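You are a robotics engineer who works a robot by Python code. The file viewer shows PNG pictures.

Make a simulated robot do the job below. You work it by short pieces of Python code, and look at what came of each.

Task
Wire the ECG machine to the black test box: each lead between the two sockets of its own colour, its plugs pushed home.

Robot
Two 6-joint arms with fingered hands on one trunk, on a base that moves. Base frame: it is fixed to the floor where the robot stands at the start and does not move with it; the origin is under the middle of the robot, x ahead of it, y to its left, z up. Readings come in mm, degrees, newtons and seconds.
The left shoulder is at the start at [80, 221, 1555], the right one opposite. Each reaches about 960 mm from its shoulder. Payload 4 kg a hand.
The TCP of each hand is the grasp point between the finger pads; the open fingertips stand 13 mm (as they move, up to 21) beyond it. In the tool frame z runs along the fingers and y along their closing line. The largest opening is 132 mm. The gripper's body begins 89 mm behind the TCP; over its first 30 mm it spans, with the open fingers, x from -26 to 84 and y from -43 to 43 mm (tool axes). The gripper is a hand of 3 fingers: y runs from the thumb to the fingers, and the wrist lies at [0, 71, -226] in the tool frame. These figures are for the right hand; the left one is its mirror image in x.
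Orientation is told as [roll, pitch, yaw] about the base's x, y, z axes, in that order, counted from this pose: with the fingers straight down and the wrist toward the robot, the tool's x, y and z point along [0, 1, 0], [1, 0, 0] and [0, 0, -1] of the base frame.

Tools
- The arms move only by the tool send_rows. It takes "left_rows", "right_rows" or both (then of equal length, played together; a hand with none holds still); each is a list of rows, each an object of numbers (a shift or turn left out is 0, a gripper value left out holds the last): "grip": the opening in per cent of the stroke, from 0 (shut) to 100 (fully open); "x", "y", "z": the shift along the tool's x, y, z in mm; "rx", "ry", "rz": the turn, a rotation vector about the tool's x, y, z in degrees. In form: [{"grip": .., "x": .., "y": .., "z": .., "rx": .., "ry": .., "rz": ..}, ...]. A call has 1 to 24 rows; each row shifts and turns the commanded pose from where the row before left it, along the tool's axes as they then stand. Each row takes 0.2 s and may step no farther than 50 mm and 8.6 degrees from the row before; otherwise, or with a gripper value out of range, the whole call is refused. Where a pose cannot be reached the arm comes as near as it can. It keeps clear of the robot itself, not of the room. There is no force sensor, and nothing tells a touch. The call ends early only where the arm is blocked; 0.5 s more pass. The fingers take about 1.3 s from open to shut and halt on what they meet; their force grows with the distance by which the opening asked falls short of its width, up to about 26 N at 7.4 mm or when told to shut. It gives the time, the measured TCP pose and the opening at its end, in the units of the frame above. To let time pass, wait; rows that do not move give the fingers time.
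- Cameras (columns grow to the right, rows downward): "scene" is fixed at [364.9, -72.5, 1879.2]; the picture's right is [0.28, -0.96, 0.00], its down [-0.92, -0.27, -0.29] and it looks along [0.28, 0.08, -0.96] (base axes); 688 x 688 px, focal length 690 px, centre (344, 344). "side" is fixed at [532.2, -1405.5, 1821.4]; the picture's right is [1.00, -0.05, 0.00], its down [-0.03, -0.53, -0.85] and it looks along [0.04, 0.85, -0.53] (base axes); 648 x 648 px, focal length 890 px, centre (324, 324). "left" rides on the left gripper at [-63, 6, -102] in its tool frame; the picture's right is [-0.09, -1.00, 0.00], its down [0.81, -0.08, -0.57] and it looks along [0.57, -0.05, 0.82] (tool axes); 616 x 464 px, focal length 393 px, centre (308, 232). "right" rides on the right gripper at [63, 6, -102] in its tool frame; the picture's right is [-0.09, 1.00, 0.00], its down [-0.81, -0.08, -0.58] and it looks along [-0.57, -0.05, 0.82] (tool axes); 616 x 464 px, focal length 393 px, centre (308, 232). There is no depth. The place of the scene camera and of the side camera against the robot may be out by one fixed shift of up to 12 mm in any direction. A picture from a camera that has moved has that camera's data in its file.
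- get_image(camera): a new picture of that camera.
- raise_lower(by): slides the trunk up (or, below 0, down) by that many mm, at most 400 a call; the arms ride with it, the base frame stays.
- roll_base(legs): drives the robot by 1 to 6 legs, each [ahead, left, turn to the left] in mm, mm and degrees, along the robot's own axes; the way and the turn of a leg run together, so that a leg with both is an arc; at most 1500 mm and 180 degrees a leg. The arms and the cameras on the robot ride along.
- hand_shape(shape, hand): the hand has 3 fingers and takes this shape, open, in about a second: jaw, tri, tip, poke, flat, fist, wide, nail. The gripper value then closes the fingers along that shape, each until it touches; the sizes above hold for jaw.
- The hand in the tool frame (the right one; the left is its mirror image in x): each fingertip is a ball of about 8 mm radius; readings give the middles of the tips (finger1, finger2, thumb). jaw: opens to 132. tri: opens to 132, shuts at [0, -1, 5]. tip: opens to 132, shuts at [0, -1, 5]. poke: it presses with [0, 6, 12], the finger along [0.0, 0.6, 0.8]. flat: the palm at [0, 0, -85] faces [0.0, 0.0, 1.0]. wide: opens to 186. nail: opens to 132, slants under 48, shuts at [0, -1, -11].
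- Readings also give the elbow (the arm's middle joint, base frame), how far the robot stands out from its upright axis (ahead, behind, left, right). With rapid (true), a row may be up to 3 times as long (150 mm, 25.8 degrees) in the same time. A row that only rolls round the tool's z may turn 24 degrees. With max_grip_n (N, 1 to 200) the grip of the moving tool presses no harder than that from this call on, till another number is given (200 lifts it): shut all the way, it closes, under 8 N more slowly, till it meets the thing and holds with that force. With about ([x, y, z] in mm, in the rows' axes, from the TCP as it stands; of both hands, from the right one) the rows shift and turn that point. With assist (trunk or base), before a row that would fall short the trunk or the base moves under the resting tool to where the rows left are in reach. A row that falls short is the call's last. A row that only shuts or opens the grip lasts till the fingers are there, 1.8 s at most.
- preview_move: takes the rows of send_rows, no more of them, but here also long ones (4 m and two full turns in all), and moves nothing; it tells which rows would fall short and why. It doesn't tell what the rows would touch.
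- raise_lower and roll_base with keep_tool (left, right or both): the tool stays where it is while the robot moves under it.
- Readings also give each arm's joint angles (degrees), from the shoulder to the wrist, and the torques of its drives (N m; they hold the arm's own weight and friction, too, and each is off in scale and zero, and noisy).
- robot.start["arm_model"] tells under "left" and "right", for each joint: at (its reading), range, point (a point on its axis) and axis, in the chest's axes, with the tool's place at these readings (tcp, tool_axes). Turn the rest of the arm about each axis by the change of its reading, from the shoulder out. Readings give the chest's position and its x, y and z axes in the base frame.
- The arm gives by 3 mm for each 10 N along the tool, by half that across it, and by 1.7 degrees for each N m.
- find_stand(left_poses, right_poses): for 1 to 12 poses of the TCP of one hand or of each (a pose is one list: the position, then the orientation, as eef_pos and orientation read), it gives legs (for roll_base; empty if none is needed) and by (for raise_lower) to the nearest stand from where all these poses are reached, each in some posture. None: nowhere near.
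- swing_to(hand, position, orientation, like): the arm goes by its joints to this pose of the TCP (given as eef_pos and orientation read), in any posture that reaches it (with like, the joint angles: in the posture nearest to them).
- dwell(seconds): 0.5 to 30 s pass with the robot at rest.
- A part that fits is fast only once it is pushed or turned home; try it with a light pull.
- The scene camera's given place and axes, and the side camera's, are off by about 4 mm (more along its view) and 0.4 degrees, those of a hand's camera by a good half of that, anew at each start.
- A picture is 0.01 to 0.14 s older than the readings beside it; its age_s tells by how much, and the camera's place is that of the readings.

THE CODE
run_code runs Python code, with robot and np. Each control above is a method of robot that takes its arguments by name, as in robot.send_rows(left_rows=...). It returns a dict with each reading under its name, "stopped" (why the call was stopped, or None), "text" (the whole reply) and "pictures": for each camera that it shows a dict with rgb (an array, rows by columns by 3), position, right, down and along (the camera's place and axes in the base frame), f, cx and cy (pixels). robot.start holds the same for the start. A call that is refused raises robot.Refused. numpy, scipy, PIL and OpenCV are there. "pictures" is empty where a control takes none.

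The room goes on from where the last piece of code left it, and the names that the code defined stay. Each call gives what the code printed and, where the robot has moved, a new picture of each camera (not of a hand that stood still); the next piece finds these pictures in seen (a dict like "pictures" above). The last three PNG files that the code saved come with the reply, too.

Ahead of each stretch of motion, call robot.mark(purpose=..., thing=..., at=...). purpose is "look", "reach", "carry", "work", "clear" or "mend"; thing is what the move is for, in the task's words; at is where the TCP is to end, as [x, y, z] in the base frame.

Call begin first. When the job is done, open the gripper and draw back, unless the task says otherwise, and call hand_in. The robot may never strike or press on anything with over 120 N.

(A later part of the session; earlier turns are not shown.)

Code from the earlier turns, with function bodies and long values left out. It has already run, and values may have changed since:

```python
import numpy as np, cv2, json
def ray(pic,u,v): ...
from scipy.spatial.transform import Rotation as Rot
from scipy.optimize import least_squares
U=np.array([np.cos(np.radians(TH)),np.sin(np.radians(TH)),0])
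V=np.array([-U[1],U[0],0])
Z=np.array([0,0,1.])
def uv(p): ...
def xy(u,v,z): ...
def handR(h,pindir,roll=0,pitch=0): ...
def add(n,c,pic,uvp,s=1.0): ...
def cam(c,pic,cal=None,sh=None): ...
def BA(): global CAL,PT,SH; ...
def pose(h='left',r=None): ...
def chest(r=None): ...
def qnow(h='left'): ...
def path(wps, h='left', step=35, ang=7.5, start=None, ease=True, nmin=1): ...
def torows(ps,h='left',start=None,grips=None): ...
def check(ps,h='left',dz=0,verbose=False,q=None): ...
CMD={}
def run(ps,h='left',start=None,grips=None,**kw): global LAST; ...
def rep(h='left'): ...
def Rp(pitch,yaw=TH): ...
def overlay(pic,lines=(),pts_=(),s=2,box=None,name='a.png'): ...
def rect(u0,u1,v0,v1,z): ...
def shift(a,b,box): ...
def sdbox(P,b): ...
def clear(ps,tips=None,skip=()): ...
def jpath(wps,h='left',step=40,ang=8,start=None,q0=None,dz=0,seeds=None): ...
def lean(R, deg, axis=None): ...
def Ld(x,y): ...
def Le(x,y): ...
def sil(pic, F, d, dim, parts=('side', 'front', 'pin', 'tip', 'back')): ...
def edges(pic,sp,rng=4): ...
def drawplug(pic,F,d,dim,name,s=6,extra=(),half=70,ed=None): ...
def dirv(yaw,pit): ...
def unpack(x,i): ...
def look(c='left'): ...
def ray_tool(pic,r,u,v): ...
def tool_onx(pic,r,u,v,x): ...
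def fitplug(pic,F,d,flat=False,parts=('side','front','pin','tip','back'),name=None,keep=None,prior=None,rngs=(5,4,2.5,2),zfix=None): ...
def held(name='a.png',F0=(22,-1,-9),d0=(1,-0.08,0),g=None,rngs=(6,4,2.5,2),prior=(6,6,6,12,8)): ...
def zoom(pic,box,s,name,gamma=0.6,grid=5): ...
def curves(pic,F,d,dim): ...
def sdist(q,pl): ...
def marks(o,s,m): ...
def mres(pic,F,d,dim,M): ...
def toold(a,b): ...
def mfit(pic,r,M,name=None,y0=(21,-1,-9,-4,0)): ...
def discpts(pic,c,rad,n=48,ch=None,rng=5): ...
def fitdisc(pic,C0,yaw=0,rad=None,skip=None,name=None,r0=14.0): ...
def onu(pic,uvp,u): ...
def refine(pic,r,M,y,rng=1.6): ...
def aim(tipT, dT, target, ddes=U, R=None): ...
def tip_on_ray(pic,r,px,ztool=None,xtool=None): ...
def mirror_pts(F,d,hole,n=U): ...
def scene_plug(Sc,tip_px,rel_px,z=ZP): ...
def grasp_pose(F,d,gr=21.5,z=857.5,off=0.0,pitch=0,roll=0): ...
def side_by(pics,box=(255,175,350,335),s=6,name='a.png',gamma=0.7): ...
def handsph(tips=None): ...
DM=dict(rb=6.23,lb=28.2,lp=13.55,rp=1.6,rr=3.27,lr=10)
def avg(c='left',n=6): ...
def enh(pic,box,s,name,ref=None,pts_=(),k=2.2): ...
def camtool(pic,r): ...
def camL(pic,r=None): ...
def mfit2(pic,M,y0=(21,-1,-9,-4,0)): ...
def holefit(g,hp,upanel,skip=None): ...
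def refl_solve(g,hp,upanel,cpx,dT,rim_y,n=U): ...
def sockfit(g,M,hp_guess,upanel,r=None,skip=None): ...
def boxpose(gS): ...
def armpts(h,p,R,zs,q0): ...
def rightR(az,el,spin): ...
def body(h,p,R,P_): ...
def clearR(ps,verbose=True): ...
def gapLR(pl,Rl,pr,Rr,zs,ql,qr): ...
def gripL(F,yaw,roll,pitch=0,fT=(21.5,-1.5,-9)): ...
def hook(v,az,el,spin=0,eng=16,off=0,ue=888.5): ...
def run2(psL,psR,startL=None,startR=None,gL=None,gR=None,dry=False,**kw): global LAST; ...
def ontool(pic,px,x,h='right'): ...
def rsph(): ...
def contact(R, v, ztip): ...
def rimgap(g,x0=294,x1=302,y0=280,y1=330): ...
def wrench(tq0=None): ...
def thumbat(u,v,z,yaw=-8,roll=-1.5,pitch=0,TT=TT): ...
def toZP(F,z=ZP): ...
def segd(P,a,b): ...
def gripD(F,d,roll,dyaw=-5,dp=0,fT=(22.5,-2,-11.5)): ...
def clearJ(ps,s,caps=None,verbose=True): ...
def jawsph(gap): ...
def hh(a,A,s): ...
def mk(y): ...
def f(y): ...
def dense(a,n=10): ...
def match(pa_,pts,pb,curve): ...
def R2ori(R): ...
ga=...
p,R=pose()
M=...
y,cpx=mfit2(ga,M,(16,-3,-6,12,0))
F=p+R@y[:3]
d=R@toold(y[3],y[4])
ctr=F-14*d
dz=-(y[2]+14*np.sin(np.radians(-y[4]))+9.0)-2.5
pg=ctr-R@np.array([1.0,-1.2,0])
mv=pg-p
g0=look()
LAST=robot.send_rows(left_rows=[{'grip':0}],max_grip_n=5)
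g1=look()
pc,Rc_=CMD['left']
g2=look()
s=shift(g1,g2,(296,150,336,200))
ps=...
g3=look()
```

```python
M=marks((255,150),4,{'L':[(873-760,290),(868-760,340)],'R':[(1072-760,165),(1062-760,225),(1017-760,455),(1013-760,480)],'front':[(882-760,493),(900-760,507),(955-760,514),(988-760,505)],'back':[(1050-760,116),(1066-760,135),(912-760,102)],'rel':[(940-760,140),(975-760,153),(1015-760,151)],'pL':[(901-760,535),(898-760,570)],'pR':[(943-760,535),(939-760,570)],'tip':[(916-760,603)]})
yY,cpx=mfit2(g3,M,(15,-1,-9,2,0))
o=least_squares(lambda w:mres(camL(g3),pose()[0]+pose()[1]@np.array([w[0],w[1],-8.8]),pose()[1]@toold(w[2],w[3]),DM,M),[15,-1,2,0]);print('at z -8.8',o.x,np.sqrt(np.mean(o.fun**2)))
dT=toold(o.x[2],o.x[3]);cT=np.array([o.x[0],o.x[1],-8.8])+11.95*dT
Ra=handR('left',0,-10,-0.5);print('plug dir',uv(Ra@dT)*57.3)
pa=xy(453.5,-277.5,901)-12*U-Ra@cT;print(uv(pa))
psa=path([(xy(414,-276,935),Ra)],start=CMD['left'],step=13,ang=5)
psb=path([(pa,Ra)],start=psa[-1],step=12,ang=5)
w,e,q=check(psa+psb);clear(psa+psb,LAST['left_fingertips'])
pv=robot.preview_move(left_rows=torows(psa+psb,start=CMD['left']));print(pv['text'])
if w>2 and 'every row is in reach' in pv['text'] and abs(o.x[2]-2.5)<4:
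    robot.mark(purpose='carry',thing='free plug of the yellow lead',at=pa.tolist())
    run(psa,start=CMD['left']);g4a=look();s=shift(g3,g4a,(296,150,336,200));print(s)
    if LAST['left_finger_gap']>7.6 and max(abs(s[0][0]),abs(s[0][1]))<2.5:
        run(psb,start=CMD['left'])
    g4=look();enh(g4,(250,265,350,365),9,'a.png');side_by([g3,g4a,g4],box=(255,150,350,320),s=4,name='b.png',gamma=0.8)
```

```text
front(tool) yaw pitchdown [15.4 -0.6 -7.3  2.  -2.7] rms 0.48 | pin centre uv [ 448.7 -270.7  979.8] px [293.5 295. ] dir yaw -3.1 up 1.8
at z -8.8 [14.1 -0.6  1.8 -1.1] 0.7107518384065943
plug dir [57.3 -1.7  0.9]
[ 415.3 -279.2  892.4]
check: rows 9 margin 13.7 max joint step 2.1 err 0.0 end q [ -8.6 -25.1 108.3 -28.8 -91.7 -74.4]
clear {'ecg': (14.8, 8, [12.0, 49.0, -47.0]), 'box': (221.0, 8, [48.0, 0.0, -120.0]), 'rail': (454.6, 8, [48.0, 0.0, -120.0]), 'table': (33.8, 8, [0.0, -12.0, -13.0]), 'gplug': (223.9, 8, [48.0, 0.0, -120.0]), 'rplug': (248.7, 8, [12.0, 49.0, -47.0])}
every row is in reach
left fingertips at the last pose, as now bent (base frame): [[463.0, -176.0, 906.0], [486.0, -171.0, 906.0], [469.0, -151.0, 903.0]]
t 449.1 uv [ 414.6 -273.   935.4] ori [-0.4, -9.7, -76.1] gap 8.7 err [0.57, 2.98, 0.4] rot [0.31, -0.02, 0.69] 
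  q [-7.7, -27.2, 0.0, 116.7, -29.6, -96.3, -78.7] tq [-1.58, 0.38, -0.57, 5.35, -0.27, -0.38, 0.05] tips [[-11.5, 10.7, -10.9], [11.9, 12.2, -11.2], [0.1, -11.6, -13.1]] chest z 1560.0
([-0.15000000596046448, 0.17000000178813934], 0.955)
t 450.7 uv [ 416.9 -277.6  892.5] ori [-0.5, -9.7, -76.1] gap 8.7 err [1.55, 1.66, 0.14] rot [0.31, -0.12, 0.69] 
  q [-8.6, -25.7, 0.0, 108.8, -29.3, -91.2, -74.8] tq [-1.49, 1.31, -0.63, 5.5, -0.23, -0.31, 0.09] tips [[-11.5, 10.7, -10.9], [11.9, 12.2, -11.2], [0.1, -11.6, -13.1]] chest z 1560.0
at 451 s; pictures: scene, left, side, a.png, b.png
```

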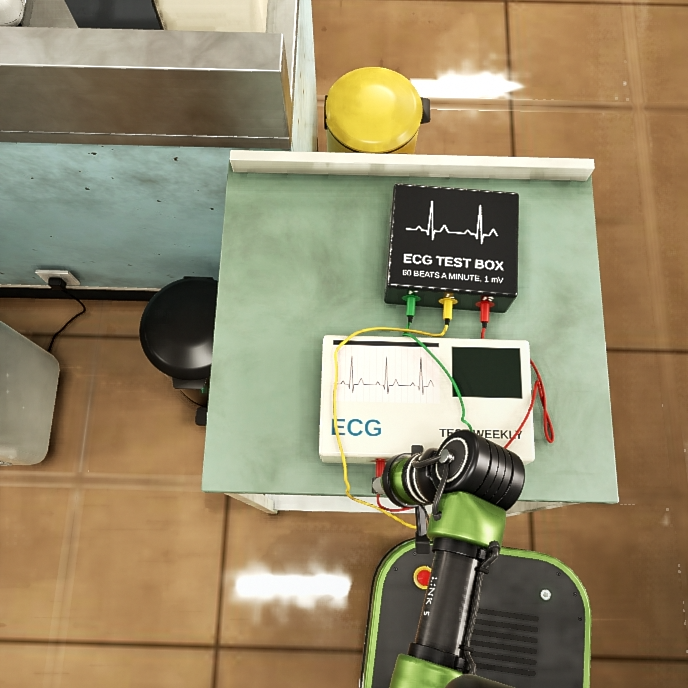

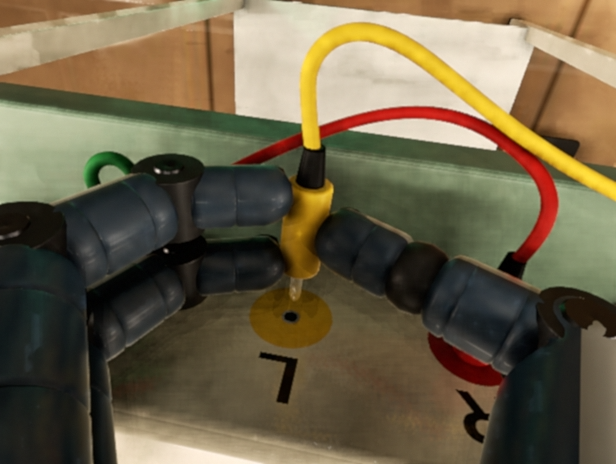

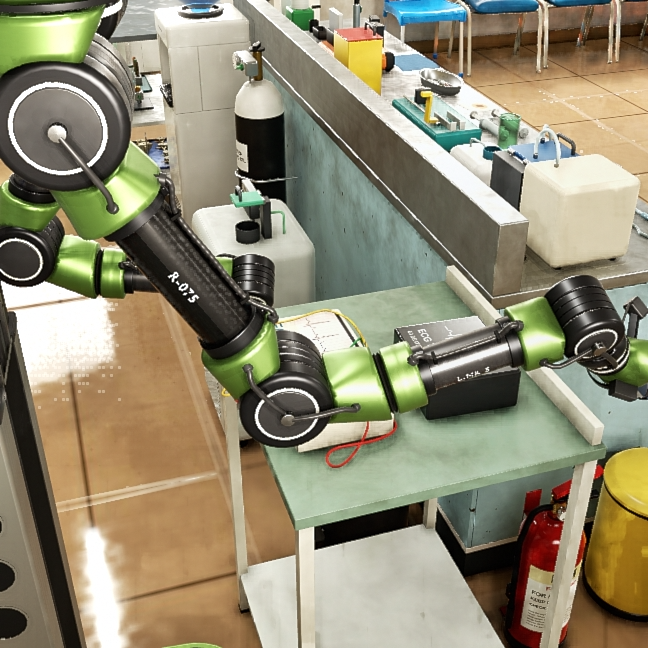

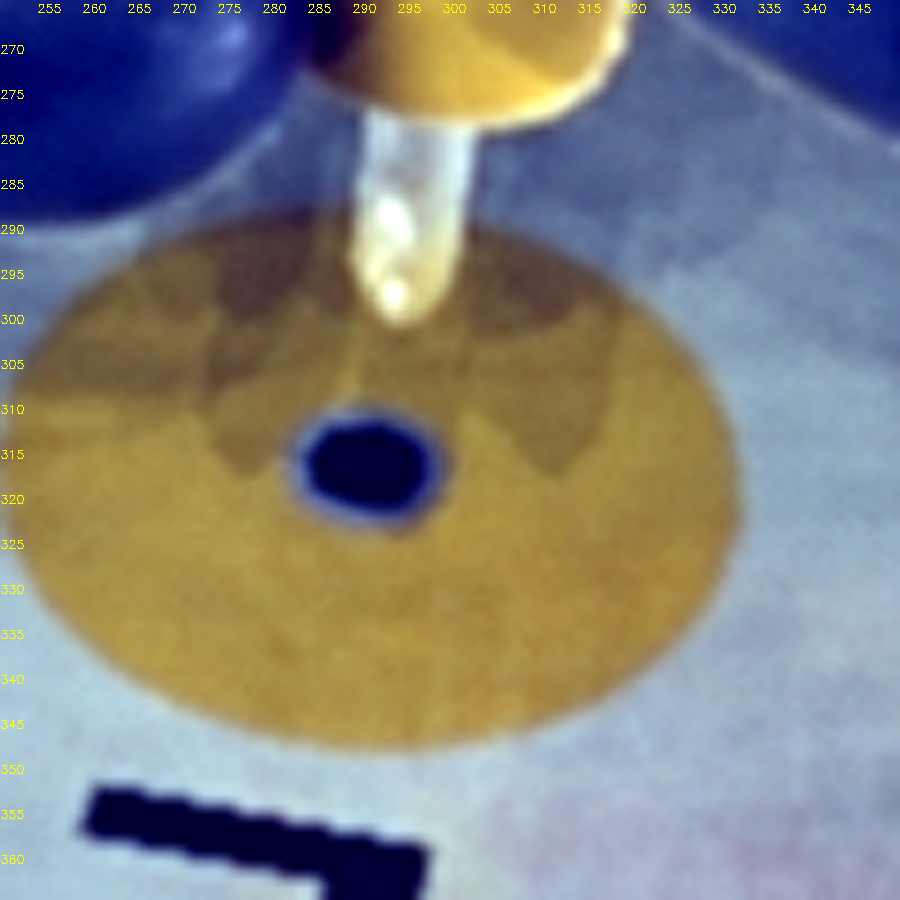

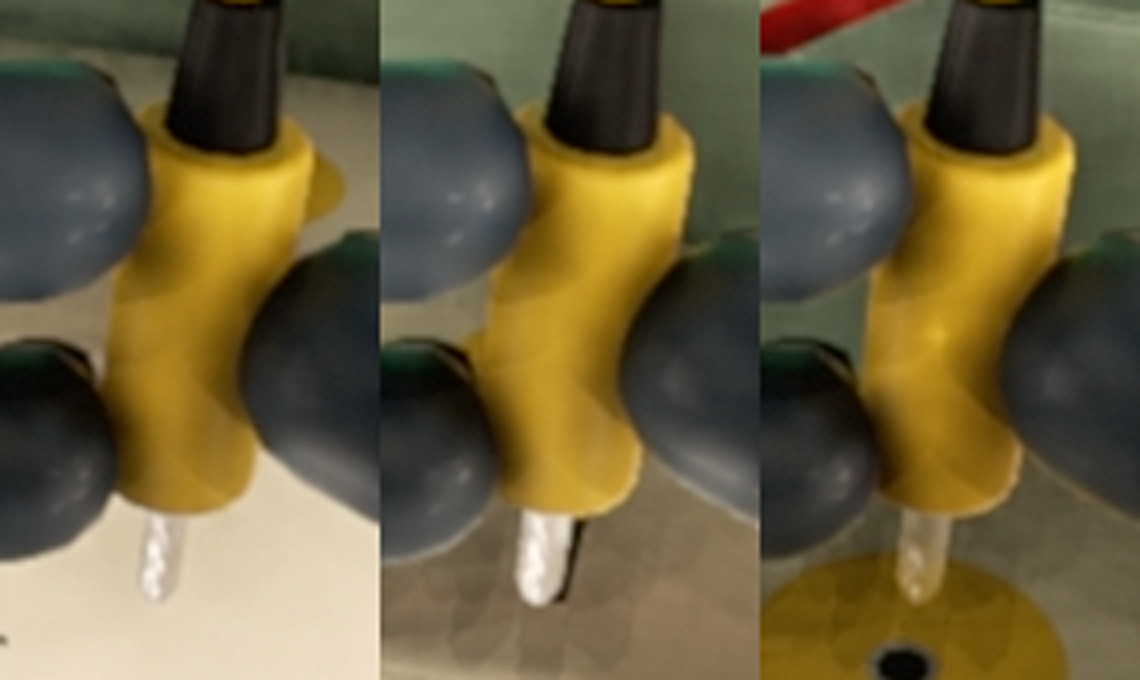

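```python
g4=seen['left'];Lc=camL(g4);p,R=pose()
H,H2=holefit(g4,(290.5,316.2),453.5,skip=lambda q:abs(q[0]-295)<9 and q[1]<300)
o_,dr=ray(Lc,294.6,295.3);ot=R.T@(o_-p);dt_=R.T@dr
cT=ot+dt_*(-8.9-ot[2])/dt_[2];print('cT',cT,'pin',uv(p+R@cT),'dir',uv(R@dT)*57.3)
Hb=(H+H2)/2 if np.linalg.norm(H-H2)<3.5 else H
print('hole-pin',uv(H-(p+R@cT)),uv(H2-(p+R@cT)))
Rn=handR('left',-2,-10,0.8);pn=Hb-4.5*U-Rn@cT
pc,Rc_=CMD['left'];pnc=pc+(pn-p);Rnc=Rn@R.T@Rc_
if np.linalg.norm(pn-p)<12:
    ps=path([(pnc,Rnc)],start=CMD['left'],step=2.5,ang=1,ease=False)
    robot.mark(purpose='carry',thing='free plug of the yellow lead',at=ps[-1][0].tolist())
    run(ps,start=CMD['left'])
    g5=look();enh(g5,(250,250,345,345),9,'a.png');TQ0=np.array(LAST['left_joint torques'])
```

```text
disc [454.52, -276.92, 899.02, -0.64, 13.91] rms 0.92 centre px [290.7 314.8]
hole on given plane [ 453.5 -276.7  900.6] by disc size [ 455.  -276.9  899.2]
cT [26.4 -0.5 -8.9] pin [ 443.4 -275.9  901. ] dir [57.2 -2.4  0.9]
hole-pin [10.1 -0.8 -0.3] [11.6 -1.  -1.8]
t 451.8 uv [ 421.8 -279.   890.8] ori [0.6, -10.1, -77.2] gap 8.7 err [-0.06, 0.64, 0.06] rot [0.21, -0.28, 0.49] 
  q [-8.4, -25.6, 0.0, 108.5, -29.2, -89.4, -75.1] tq [-0.71, 0.46, -0.6, 5.97, -0.19, -0.26, 0.02] tips [[-11.5, 10.7, -10.9], [12.2, 11.1, -10.6], [0.1, -11.6, -13.1]] chest z 1560.0
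at 452 s; pictures: scene, left, side, a.png
```

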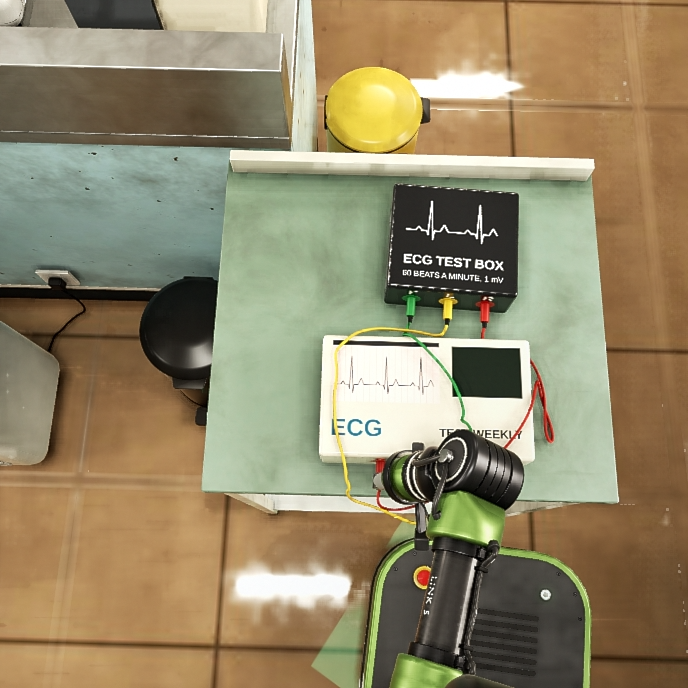

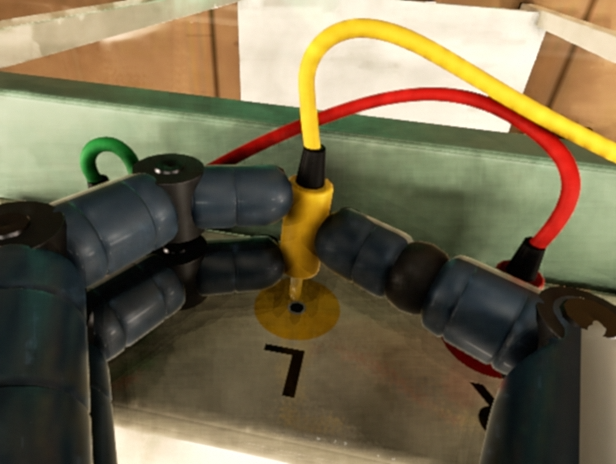

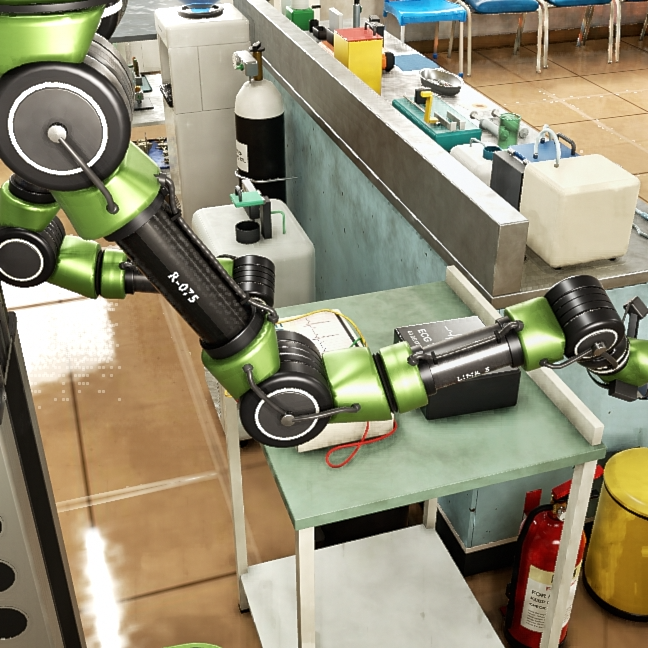

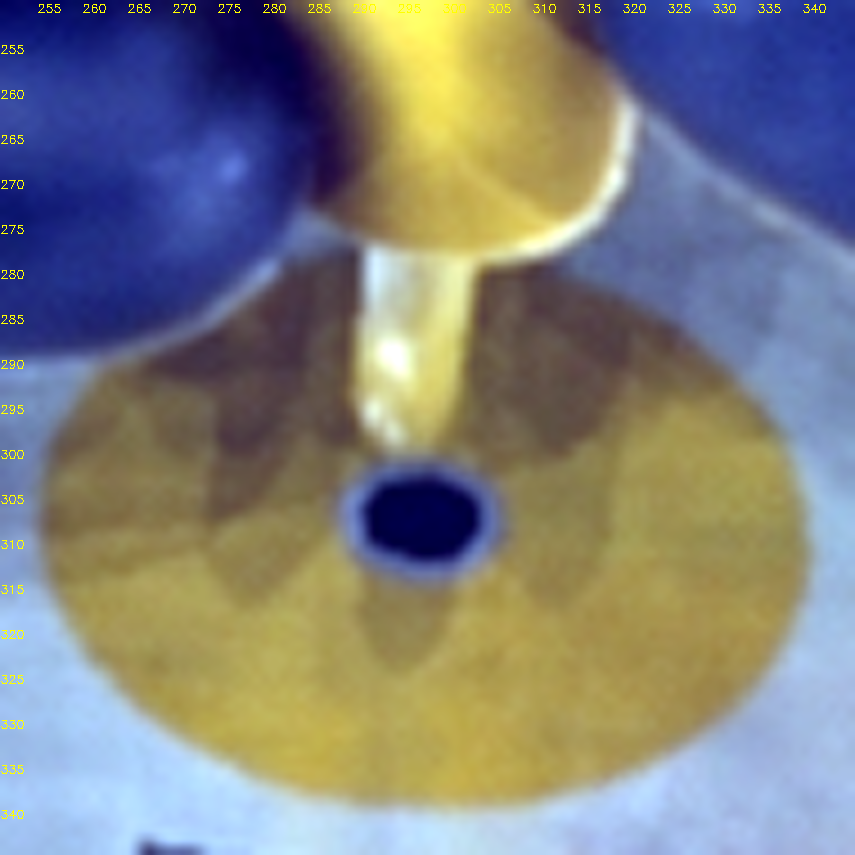

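```python
g5=seen['left'];Lc=camL(g5);p,R=pose()
H,H2=holefit(g5,(296.4,307.2),453.5,skip=lambda q:q[1]<292)
Hb=(H+H2)/2 if np.linalg.norm(H-H2)<3.5 else H
e_=Hb-(p+R@cT);print('hole-pin',uv(H-(p+R@cT)),uv(H2-(p+R@cT)))
pc,Rc_=CMD['left'];lat=e_-(e_@U)*U
if np.linalg.norm(lat)<2.5:
    robot.mark(purpose='work',thing='yellow plug into the yellow socket of the ECG machine',at=(pc+12*U).tolist())
    run([(pc+lat+1.5*U,Rc_),(pc+lat+3.2*U,Rc_),(pc+e_,Rc_)],start=CMD['left'])
    g6=look();print('rear',shift(g5,g6,(296,150,336,200)))
    side_by([g5,g6],box=(270,260,325,335),s=9,name='a.png',gamma=0.55)
```

```text
disc [452.52, -276.76, 899.69, -0.39, 13.91] rms 0.79 centre px [297.  305.3]
hole on given plane [ 453.5 -276.9  899.6] by disc size [ 453.  -276.9  900.1]
hole-pin [ 5.3  0.8 -0.1] [4.8 0.9 0.3]
t 452.7 uv [ 427.1 -277.8  893. ] ori [0.6, -10.2, -77.2] gap 8.7 err [0.13, 1.0, 2.16] rot [0.11, -0.29, 0.49] 
  q [-7.8, -24.9, 0.0, 108.2, -29.3, -89.3, -75.8] tq [-0.93, 1.44, -0.58, 5.37, -0.26, -0.35, 0.0] tips [[-11.5, 10.7, -10.9], [12.2, 11.1, -10.6], [0.1, -11.6, -13.1]] chest z 1560.0
rear ([-0.17000000178813934, -0.20000000298023224], 0.994)
at 453 s; pictures: scene, left, side, a.png
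```

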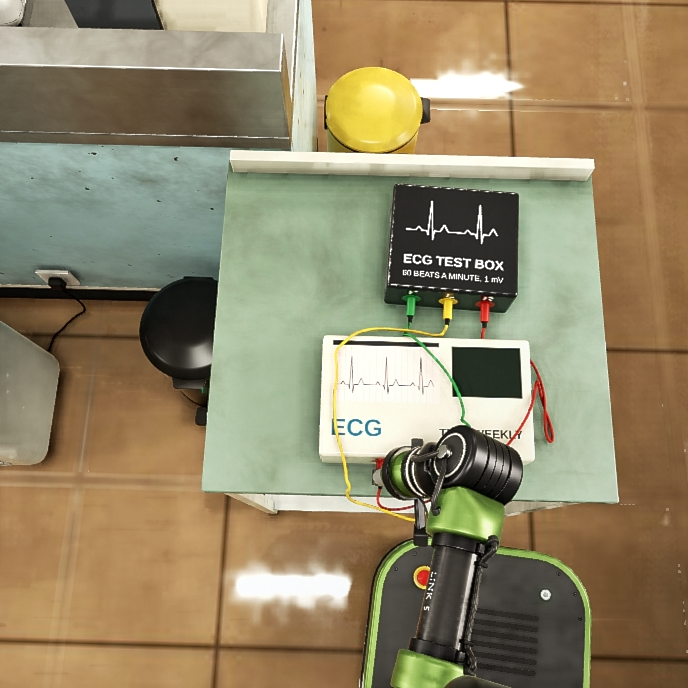

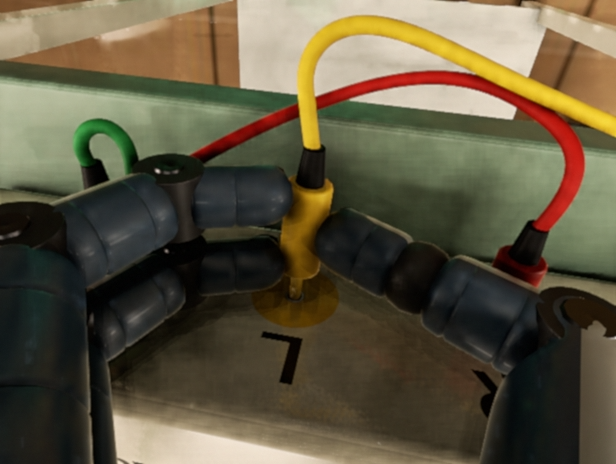

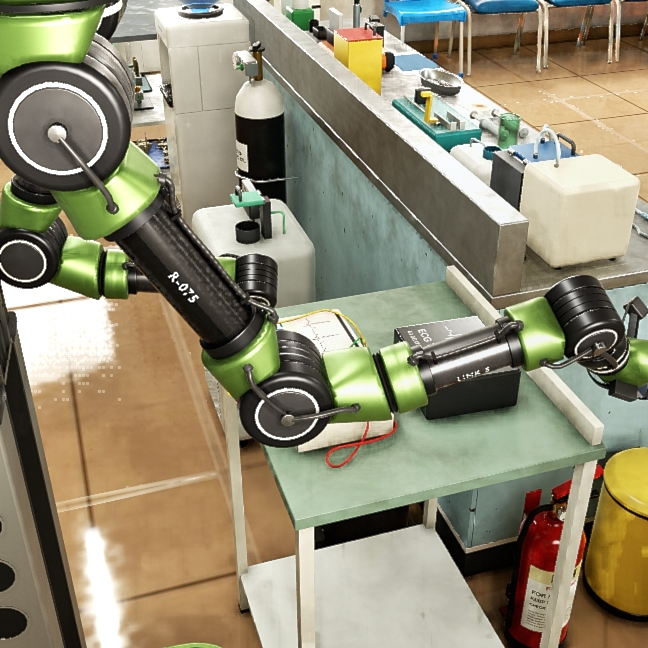

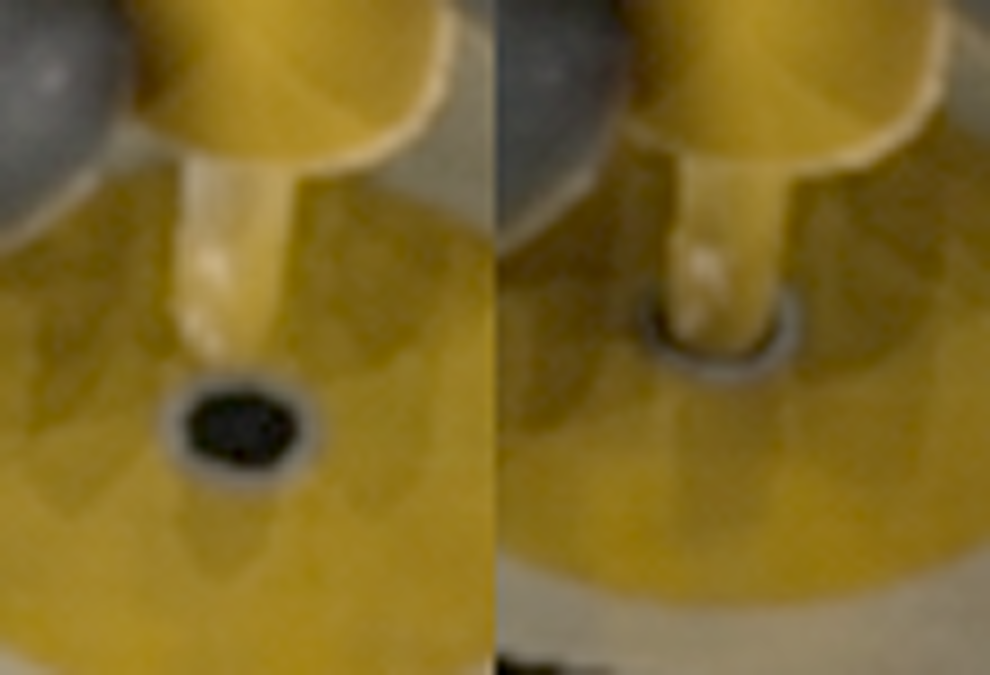

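```python
g6=seen['left'];pc,Rc_=CMD['left']
run([(pc+1.4*U,Rc_),(pc+3*U,Rc_)],start=CMD['left']);g7=look();s=shift(g6,g7,(296,150,336,200));print('rear',s)
if max(abs(s[0][0]),abs(s[0][1]))<3.5:
    run([(pc+4.8*U,Rc_),(pc+6.6*U,Rc_)],start=CMD['left'])
g8=look();print('rear',shift(g6,g8,(296,150,336,200)));wrench()
side_by([g7,g8],box=(250,150,350,335),s=5,name='a.png',gamma=0.55)
```

```text
t 453.6 uv [ 428.4 -277.2  890.4] ori [0.6, -10.2, -77.2] gap 8.7 err [-1.58, 1.6, -0.44] rot [0.11, -0.29, 0.49] 
  q [-7.7, -24.6, 0.0, 107.8, -29.3, -89.3, -75.9] tq [-0.7, 2.61, -0.62, 5.79, -0.33, 0.09, 0.17] tips [[-11.5, 10.7, -10.9], [12.2, 11.1, -10.6], [0.1, -11.6, -13.1]] chest z 1560.0
rear ([0.1899999976158142, -1.2200000286102295], 0.995)
t 454.1 uv [ 431.6 -277.1  893. ] ori [0.6, -10.1, -77.2] gap 8.6 err [-1.96, 1.69, 2.16] rot [0.21, -0.28, 0.49] 
  q [-7.4, -24.3, 0.0, 107.7, -29.3, -89.4, -76.2] tq [-1.15, 3.79, -0.6, 6.46, -0.48, 0.35, 0.36] tips [[-11.5, 10.7, -10.9], [11.5, 11.7, -10.1], [0.1, -11.6, -13.1]] chest z 1560.6
rear ([0.5799999833106995, -1.4199999570846558], 0.995)
force uvz [ 6.6 -3.5 -2.3] moment about TCP, tool axes [0.99, -0.77, -0.3]
at 454 s; pictures: scene, left, side, a.png
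```

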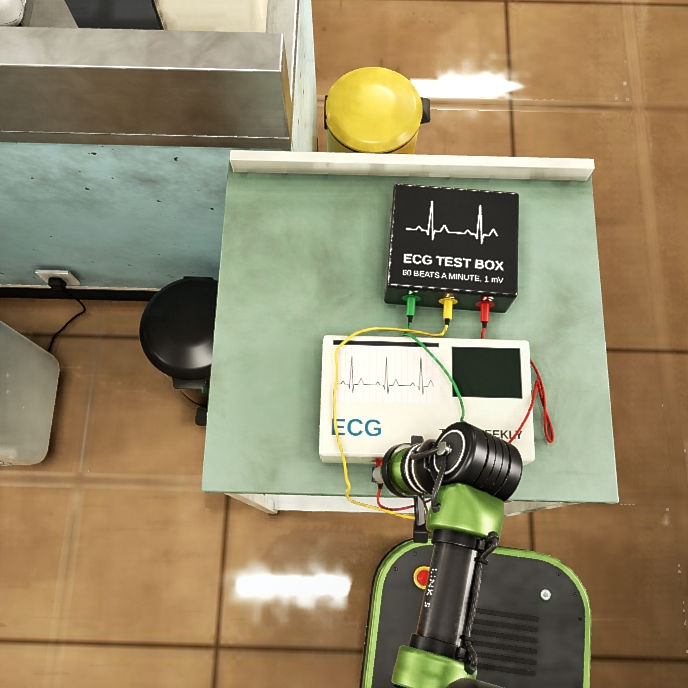

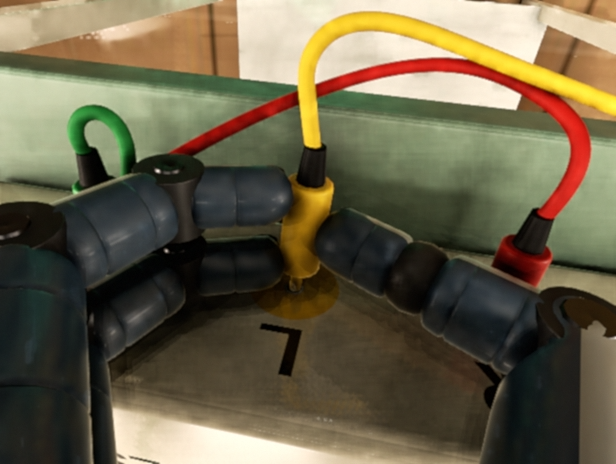

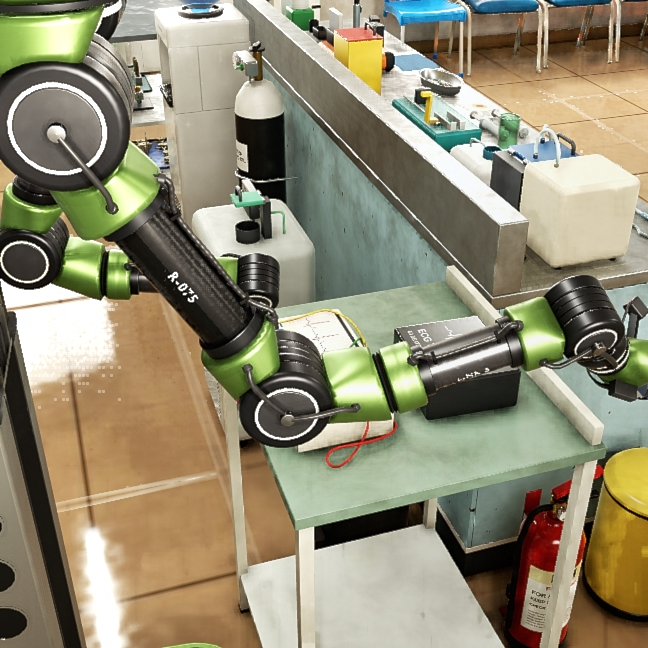

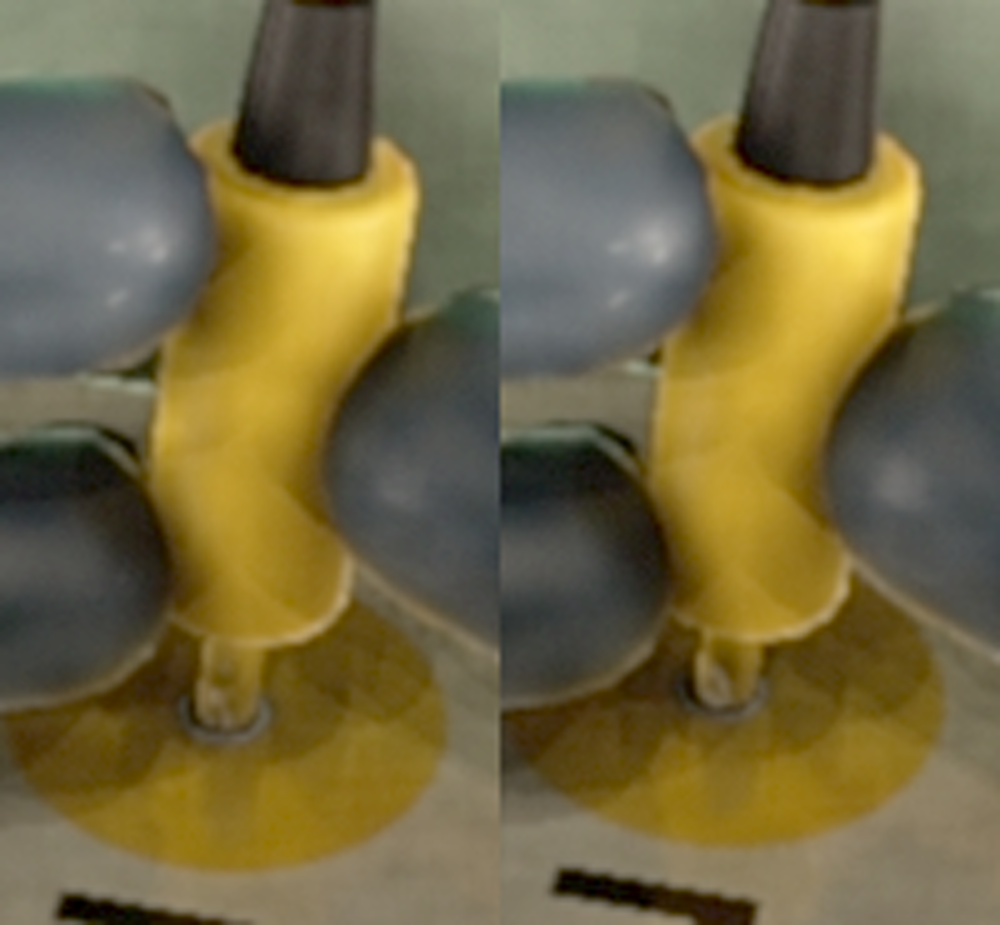

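```python
pc,Rc_=CMD['left'];piv=pc+Rc_@np.array([24.5,-0.5,-8.9])
Ry=Rot.from_euler('z',1.5,degrees=True).as_matrix()
p2=piv+Ry@(pc-piv);R2=Ry@Rc_
run([((pc+p2)/2+1.2*U,Rot.from_euler('z',0.75,degrees=True).as_matrix()@Rc_),(p2+2.6*U,R2)],start=CMD['left'])
g9=look();print('rear',shift(g8,g9,(296,150,336,200)));wrench()
side_by([g8,g9],box=(250,150,350,335),s=5,name='a.png',gamma=0.55)
```

```text
t 454.8 uv [ 433.6 -278.1  890.6] ori [0.5, -10.0, -75.8] gap 8.6 err [-2.58, 1.38, -0.24] rot [0.31, -0.4, 0.59] 
  q [-7.6, -23.7, 0.0, 107.2, -29.2, -90.2, -75.1] tq [-1.3, 5.32, -0.62, 6.37, -0.57, 0.61, 0.63] tips [[-11.5, 10.7, -10.9], [11.5, 11.7, -10.1], [0.1, -11.6, -13.1]] chest z 1560.6
rear ([0.019999999552965164, -0.550000011920929], 0.994)
force uvz [10.  -5.5 -4.4] moment about TCP, tool axes [1.54, -1.14, -0.57]
at 455 s; pictures: scene, side, a.png
```

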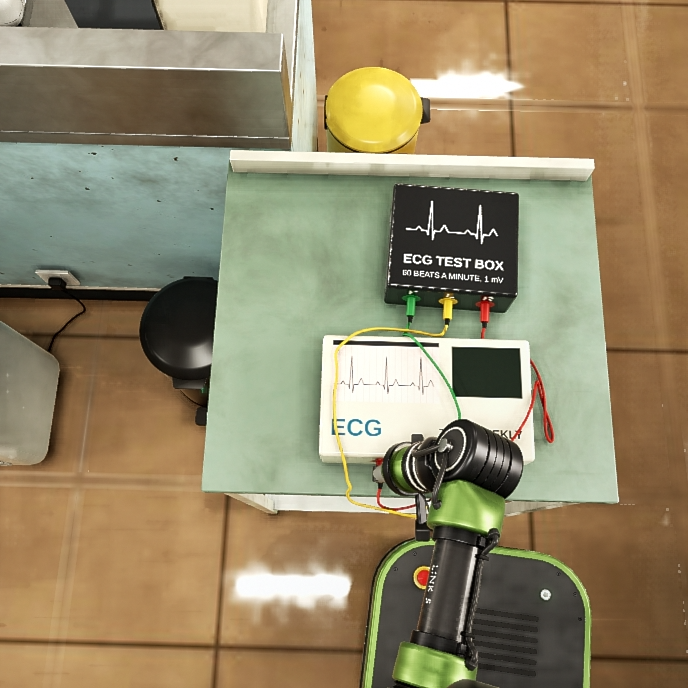

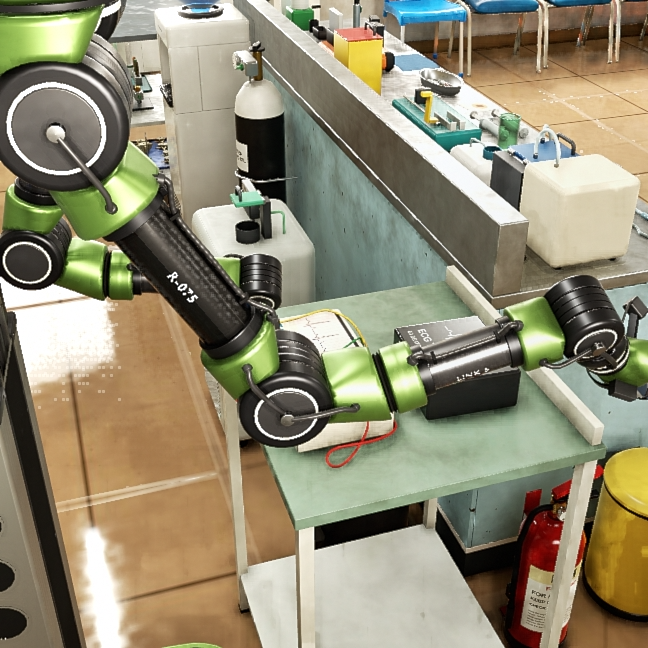

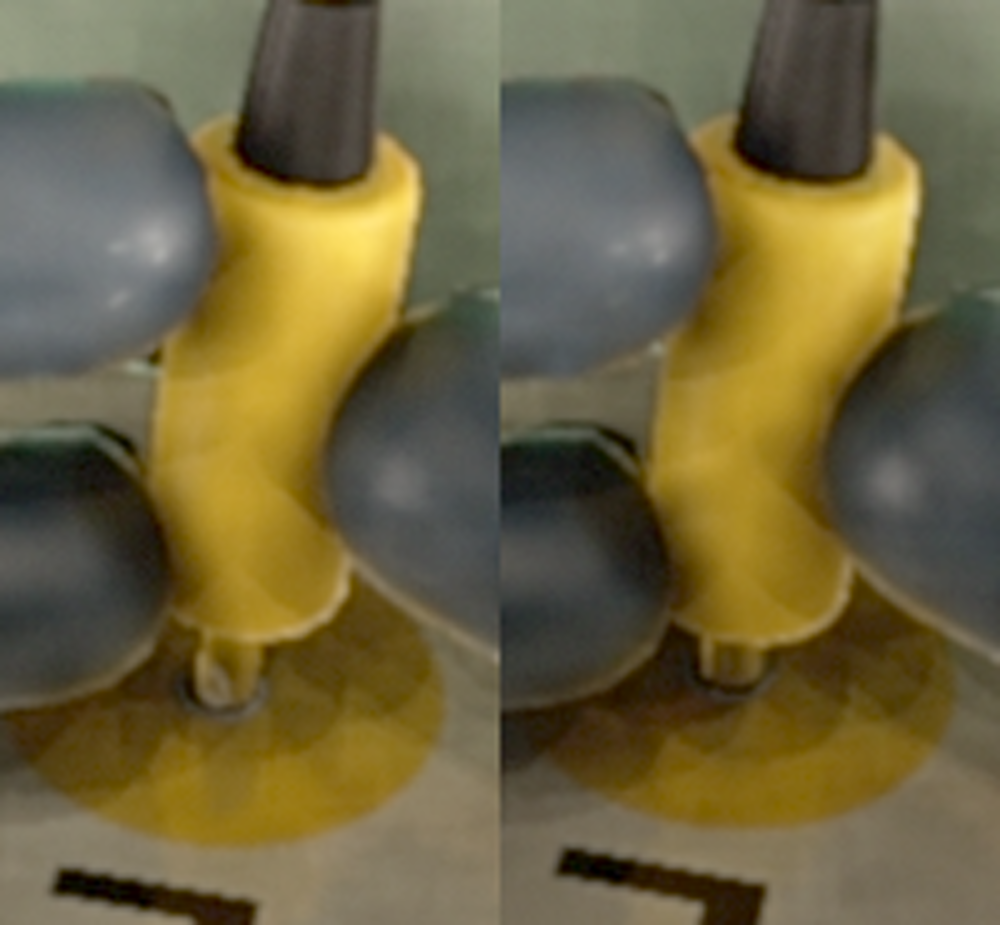

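```python
Lc=camL(g9);p,R=pose();pc,Rc_=CMD['left']
H=onu(Lc,(296.4,284.8),454);print(uv(H),'tool',R.T@(H-p))
Ft=np.array([13.9,-0.7,-8.9]);Fq=p+R@Ft;print('front',uv(Fq))
Rn=handR('left',-3.5,-10,1.0);pn=Fq-Rn@np.array([21.5,-1.6,-10.8])
pnc=pc+(pn-p)-2.6*U;Rnc=Rn@R.T@Rc_;print('move',uv(pnc-pc))
robot.mark(purpose='work',thing='yellow plug into the yellow socket of the ECG machine',at=(pnc+14*U).tolist())
run([(pc-1.8*U,Rc_)],start=CMD['left'],grips=[13])
LAST=robot.send_rows(left_rows=[{'grip':13}])
ps=path([(pnc,Rnc)],start=CMD['left'],step=3,ang=2.5,ease=False)
run(ps,start=CMD['left'])
g10=look();TQ0=np.array(LAST['left_joint torques']);print(rimgap(g10,y0=270,y1=345))
side_by([g9,g10],box=(250,150,350,345),s=5,name='a.png',gamma=0.55)
```

```text
[ 454.  -275.7  900.9] tool [ 20.5  -0.7 -10.4]
front [ 447.4 -275.9  899.4]
move [-10.2  -0.   -2. ]
t 455.7 uv [ 434.2 -279.2  891.4] ori [0.6, -10.0, -75.8] gap 17.2 err [-0.23, 0.31, 0.56] rot [0.31, -0.3, 0.59] 
  q [-7.8, -23.8, 0.0, 107.3, -29.2, -90.3, -74.8] tq [-1.31, 2.74, -0.58, 6.54, -0.15, 0.02, 0.28] tips [[-12.3, 15.6, -11.2], [12.2, 16.1, -10.5], [-0.5, -17.8, -12.5]] chest z 1560.7
t 457.1 uv [ 426.6 -278.8  888.6] ori [1.1, -10.1, -78.5] gap 17.9 err [0.65, 0.68, -0.28] rot [0.22, -0.23, 0.19] 
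  q [-8.0, -25.3, 0.0, 107.8, -29.5, -88.0, -76.1] tq [-1.6, 0.47, -0.34, 5.84, -0.29, -0.28, -0.04] tips [[-12.4, 17.4, -11.3], [12.6, 16.8, -10.8], [-0.5, -17.8, -12.5]] chest z 1560.8
[(np.float64(301.1), np.float64(16.3)), (np.float64(306.5), np.float64(3.8)), (np.float64(338.0), np.float64(8.9))]
at 457 s; pictures: scene, left, side, a.png
```

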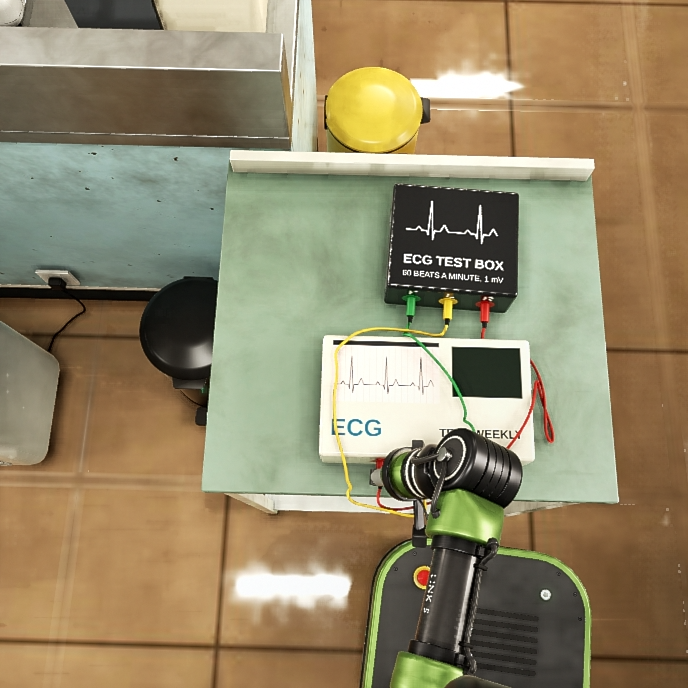

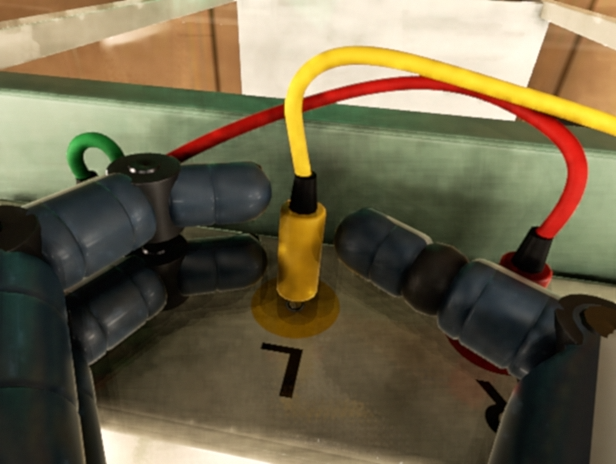

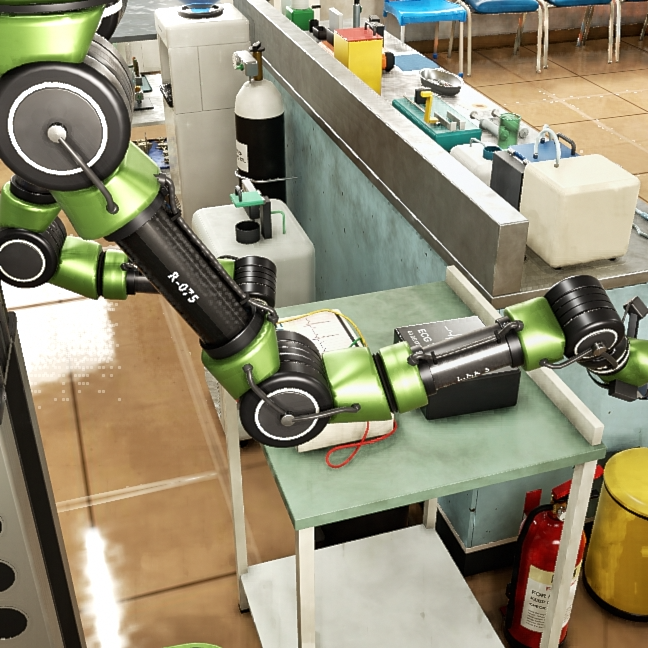

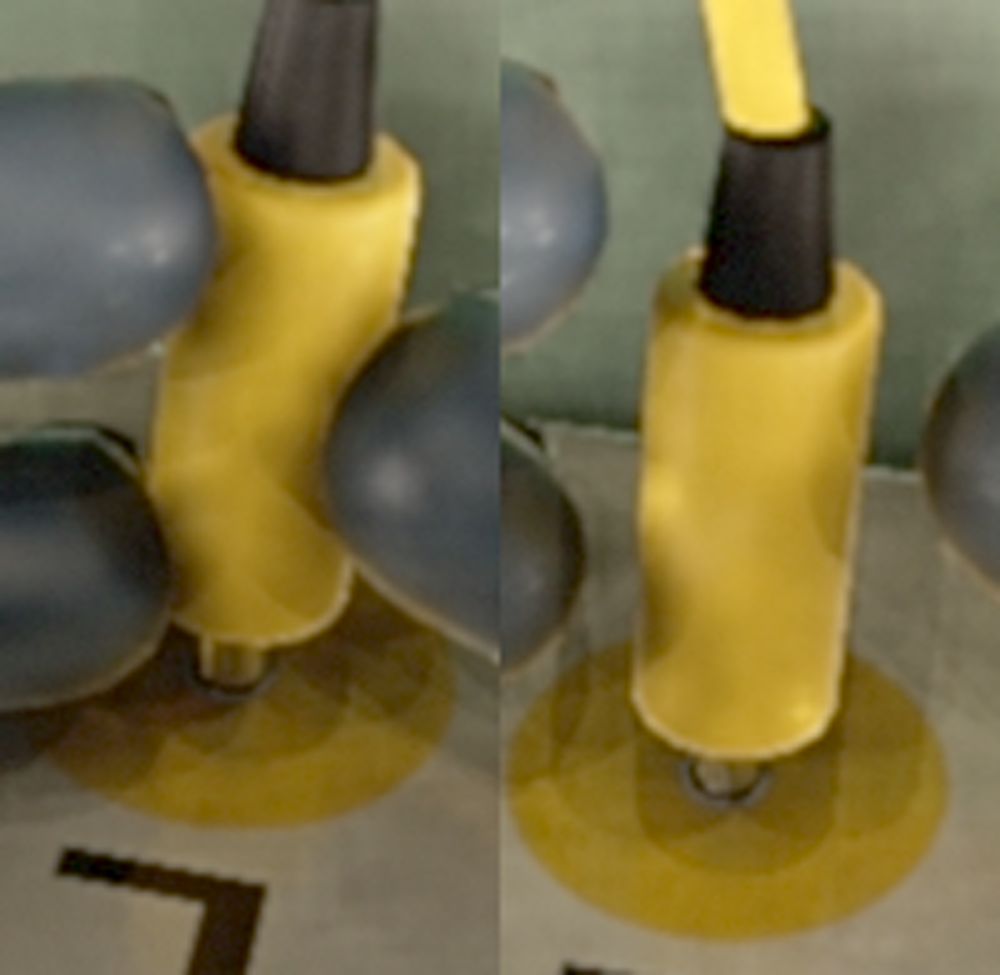

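```python
S0=seen['scene'];pc,Rc_=CMD['left']
run([(pc-0.4*V+0.3*Z,Rc_)],start=CMD['left'],grips=[0],max_grip_n=18);wrench()
g11=look()
pc,Rc_=CMD['left']
run([(pc+k*U,Rc_) for k in(2,5,8,11,13.5,15.5)],start=CMD['left']);wrench()
g12=avg('left',2);print(rimgap(g11,y0=270,y1=345),rimgap(g12,y0=270,y1=345));print('ecg',shift(S0,look('scene'),(345,345,440,410)))
side_by([g11,g12],box=(250,150,350,345),s=5,name='a.png',gamma=0.55)
```

```text
t 458.2 uv [ 425.6 -278.5  889.7] ori [1.1, -10.1, -78.5] gap 7.3 err [-0.39, 1.45, 0.52] rot [0.22, -0.23, 0.19] 
  q [-8.1, -25.3, 0.0, 107.9, -29.5, -88.1, -76.1] tq [-0.97, 0.8, -0.55, 5.75, -0.27, -0.2, 0.01] tips [[-11.7, 10.3, -10.9], [12.2, 11.5, -10.8], [0.1, -12.2, -13.7]] chest z 1560.8
force uvz [ 1.6  2.7 -0.8] moment about TCP, tool axes [-0.66, -0.24, -0.09]
t 459.8 uv [ 434.9 -277.5  890.1] ori [0.8, -10.1, -78.3] gap 7.2 err [-6.54, 2.43, 0.92] rot [0.22, -0.5, -0.01] 
  q [-7.5, -23.6, 0.0, 106.8, -29.5, -88.6, -77.1] tq [-1.14, 10.66, -0.4, 8.9, -1.0, 2.47, 1.25] tips [[-11.7, 10.3, -10.9], [12.2, 11.5, -10.8], [-0.4, -10.6, -14.2]] chest z 1560.6
force uvz [18.8 -0.9 -4.2] moment about TCP, tool axes [0.24, -1.22, -0.48]
[(np.float64(301.5), np.float64(15.9)), (np.float64(306.5), np.float64(3.9)), (np.float64(337.1), np.float64(8.8))] [(np.float64(289.2), np.float64(3.6)), (np.float64(299.7), np.float64(3.3)), (np.float64(317.5), np.float64(4.5)), (np.float64(327.6), np.float64(5.0))]
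ecg ([-0.019999999552965164, 0.009999999776482582], 0.996)
at 460 s; pictures: scene, left, side, a.png
```

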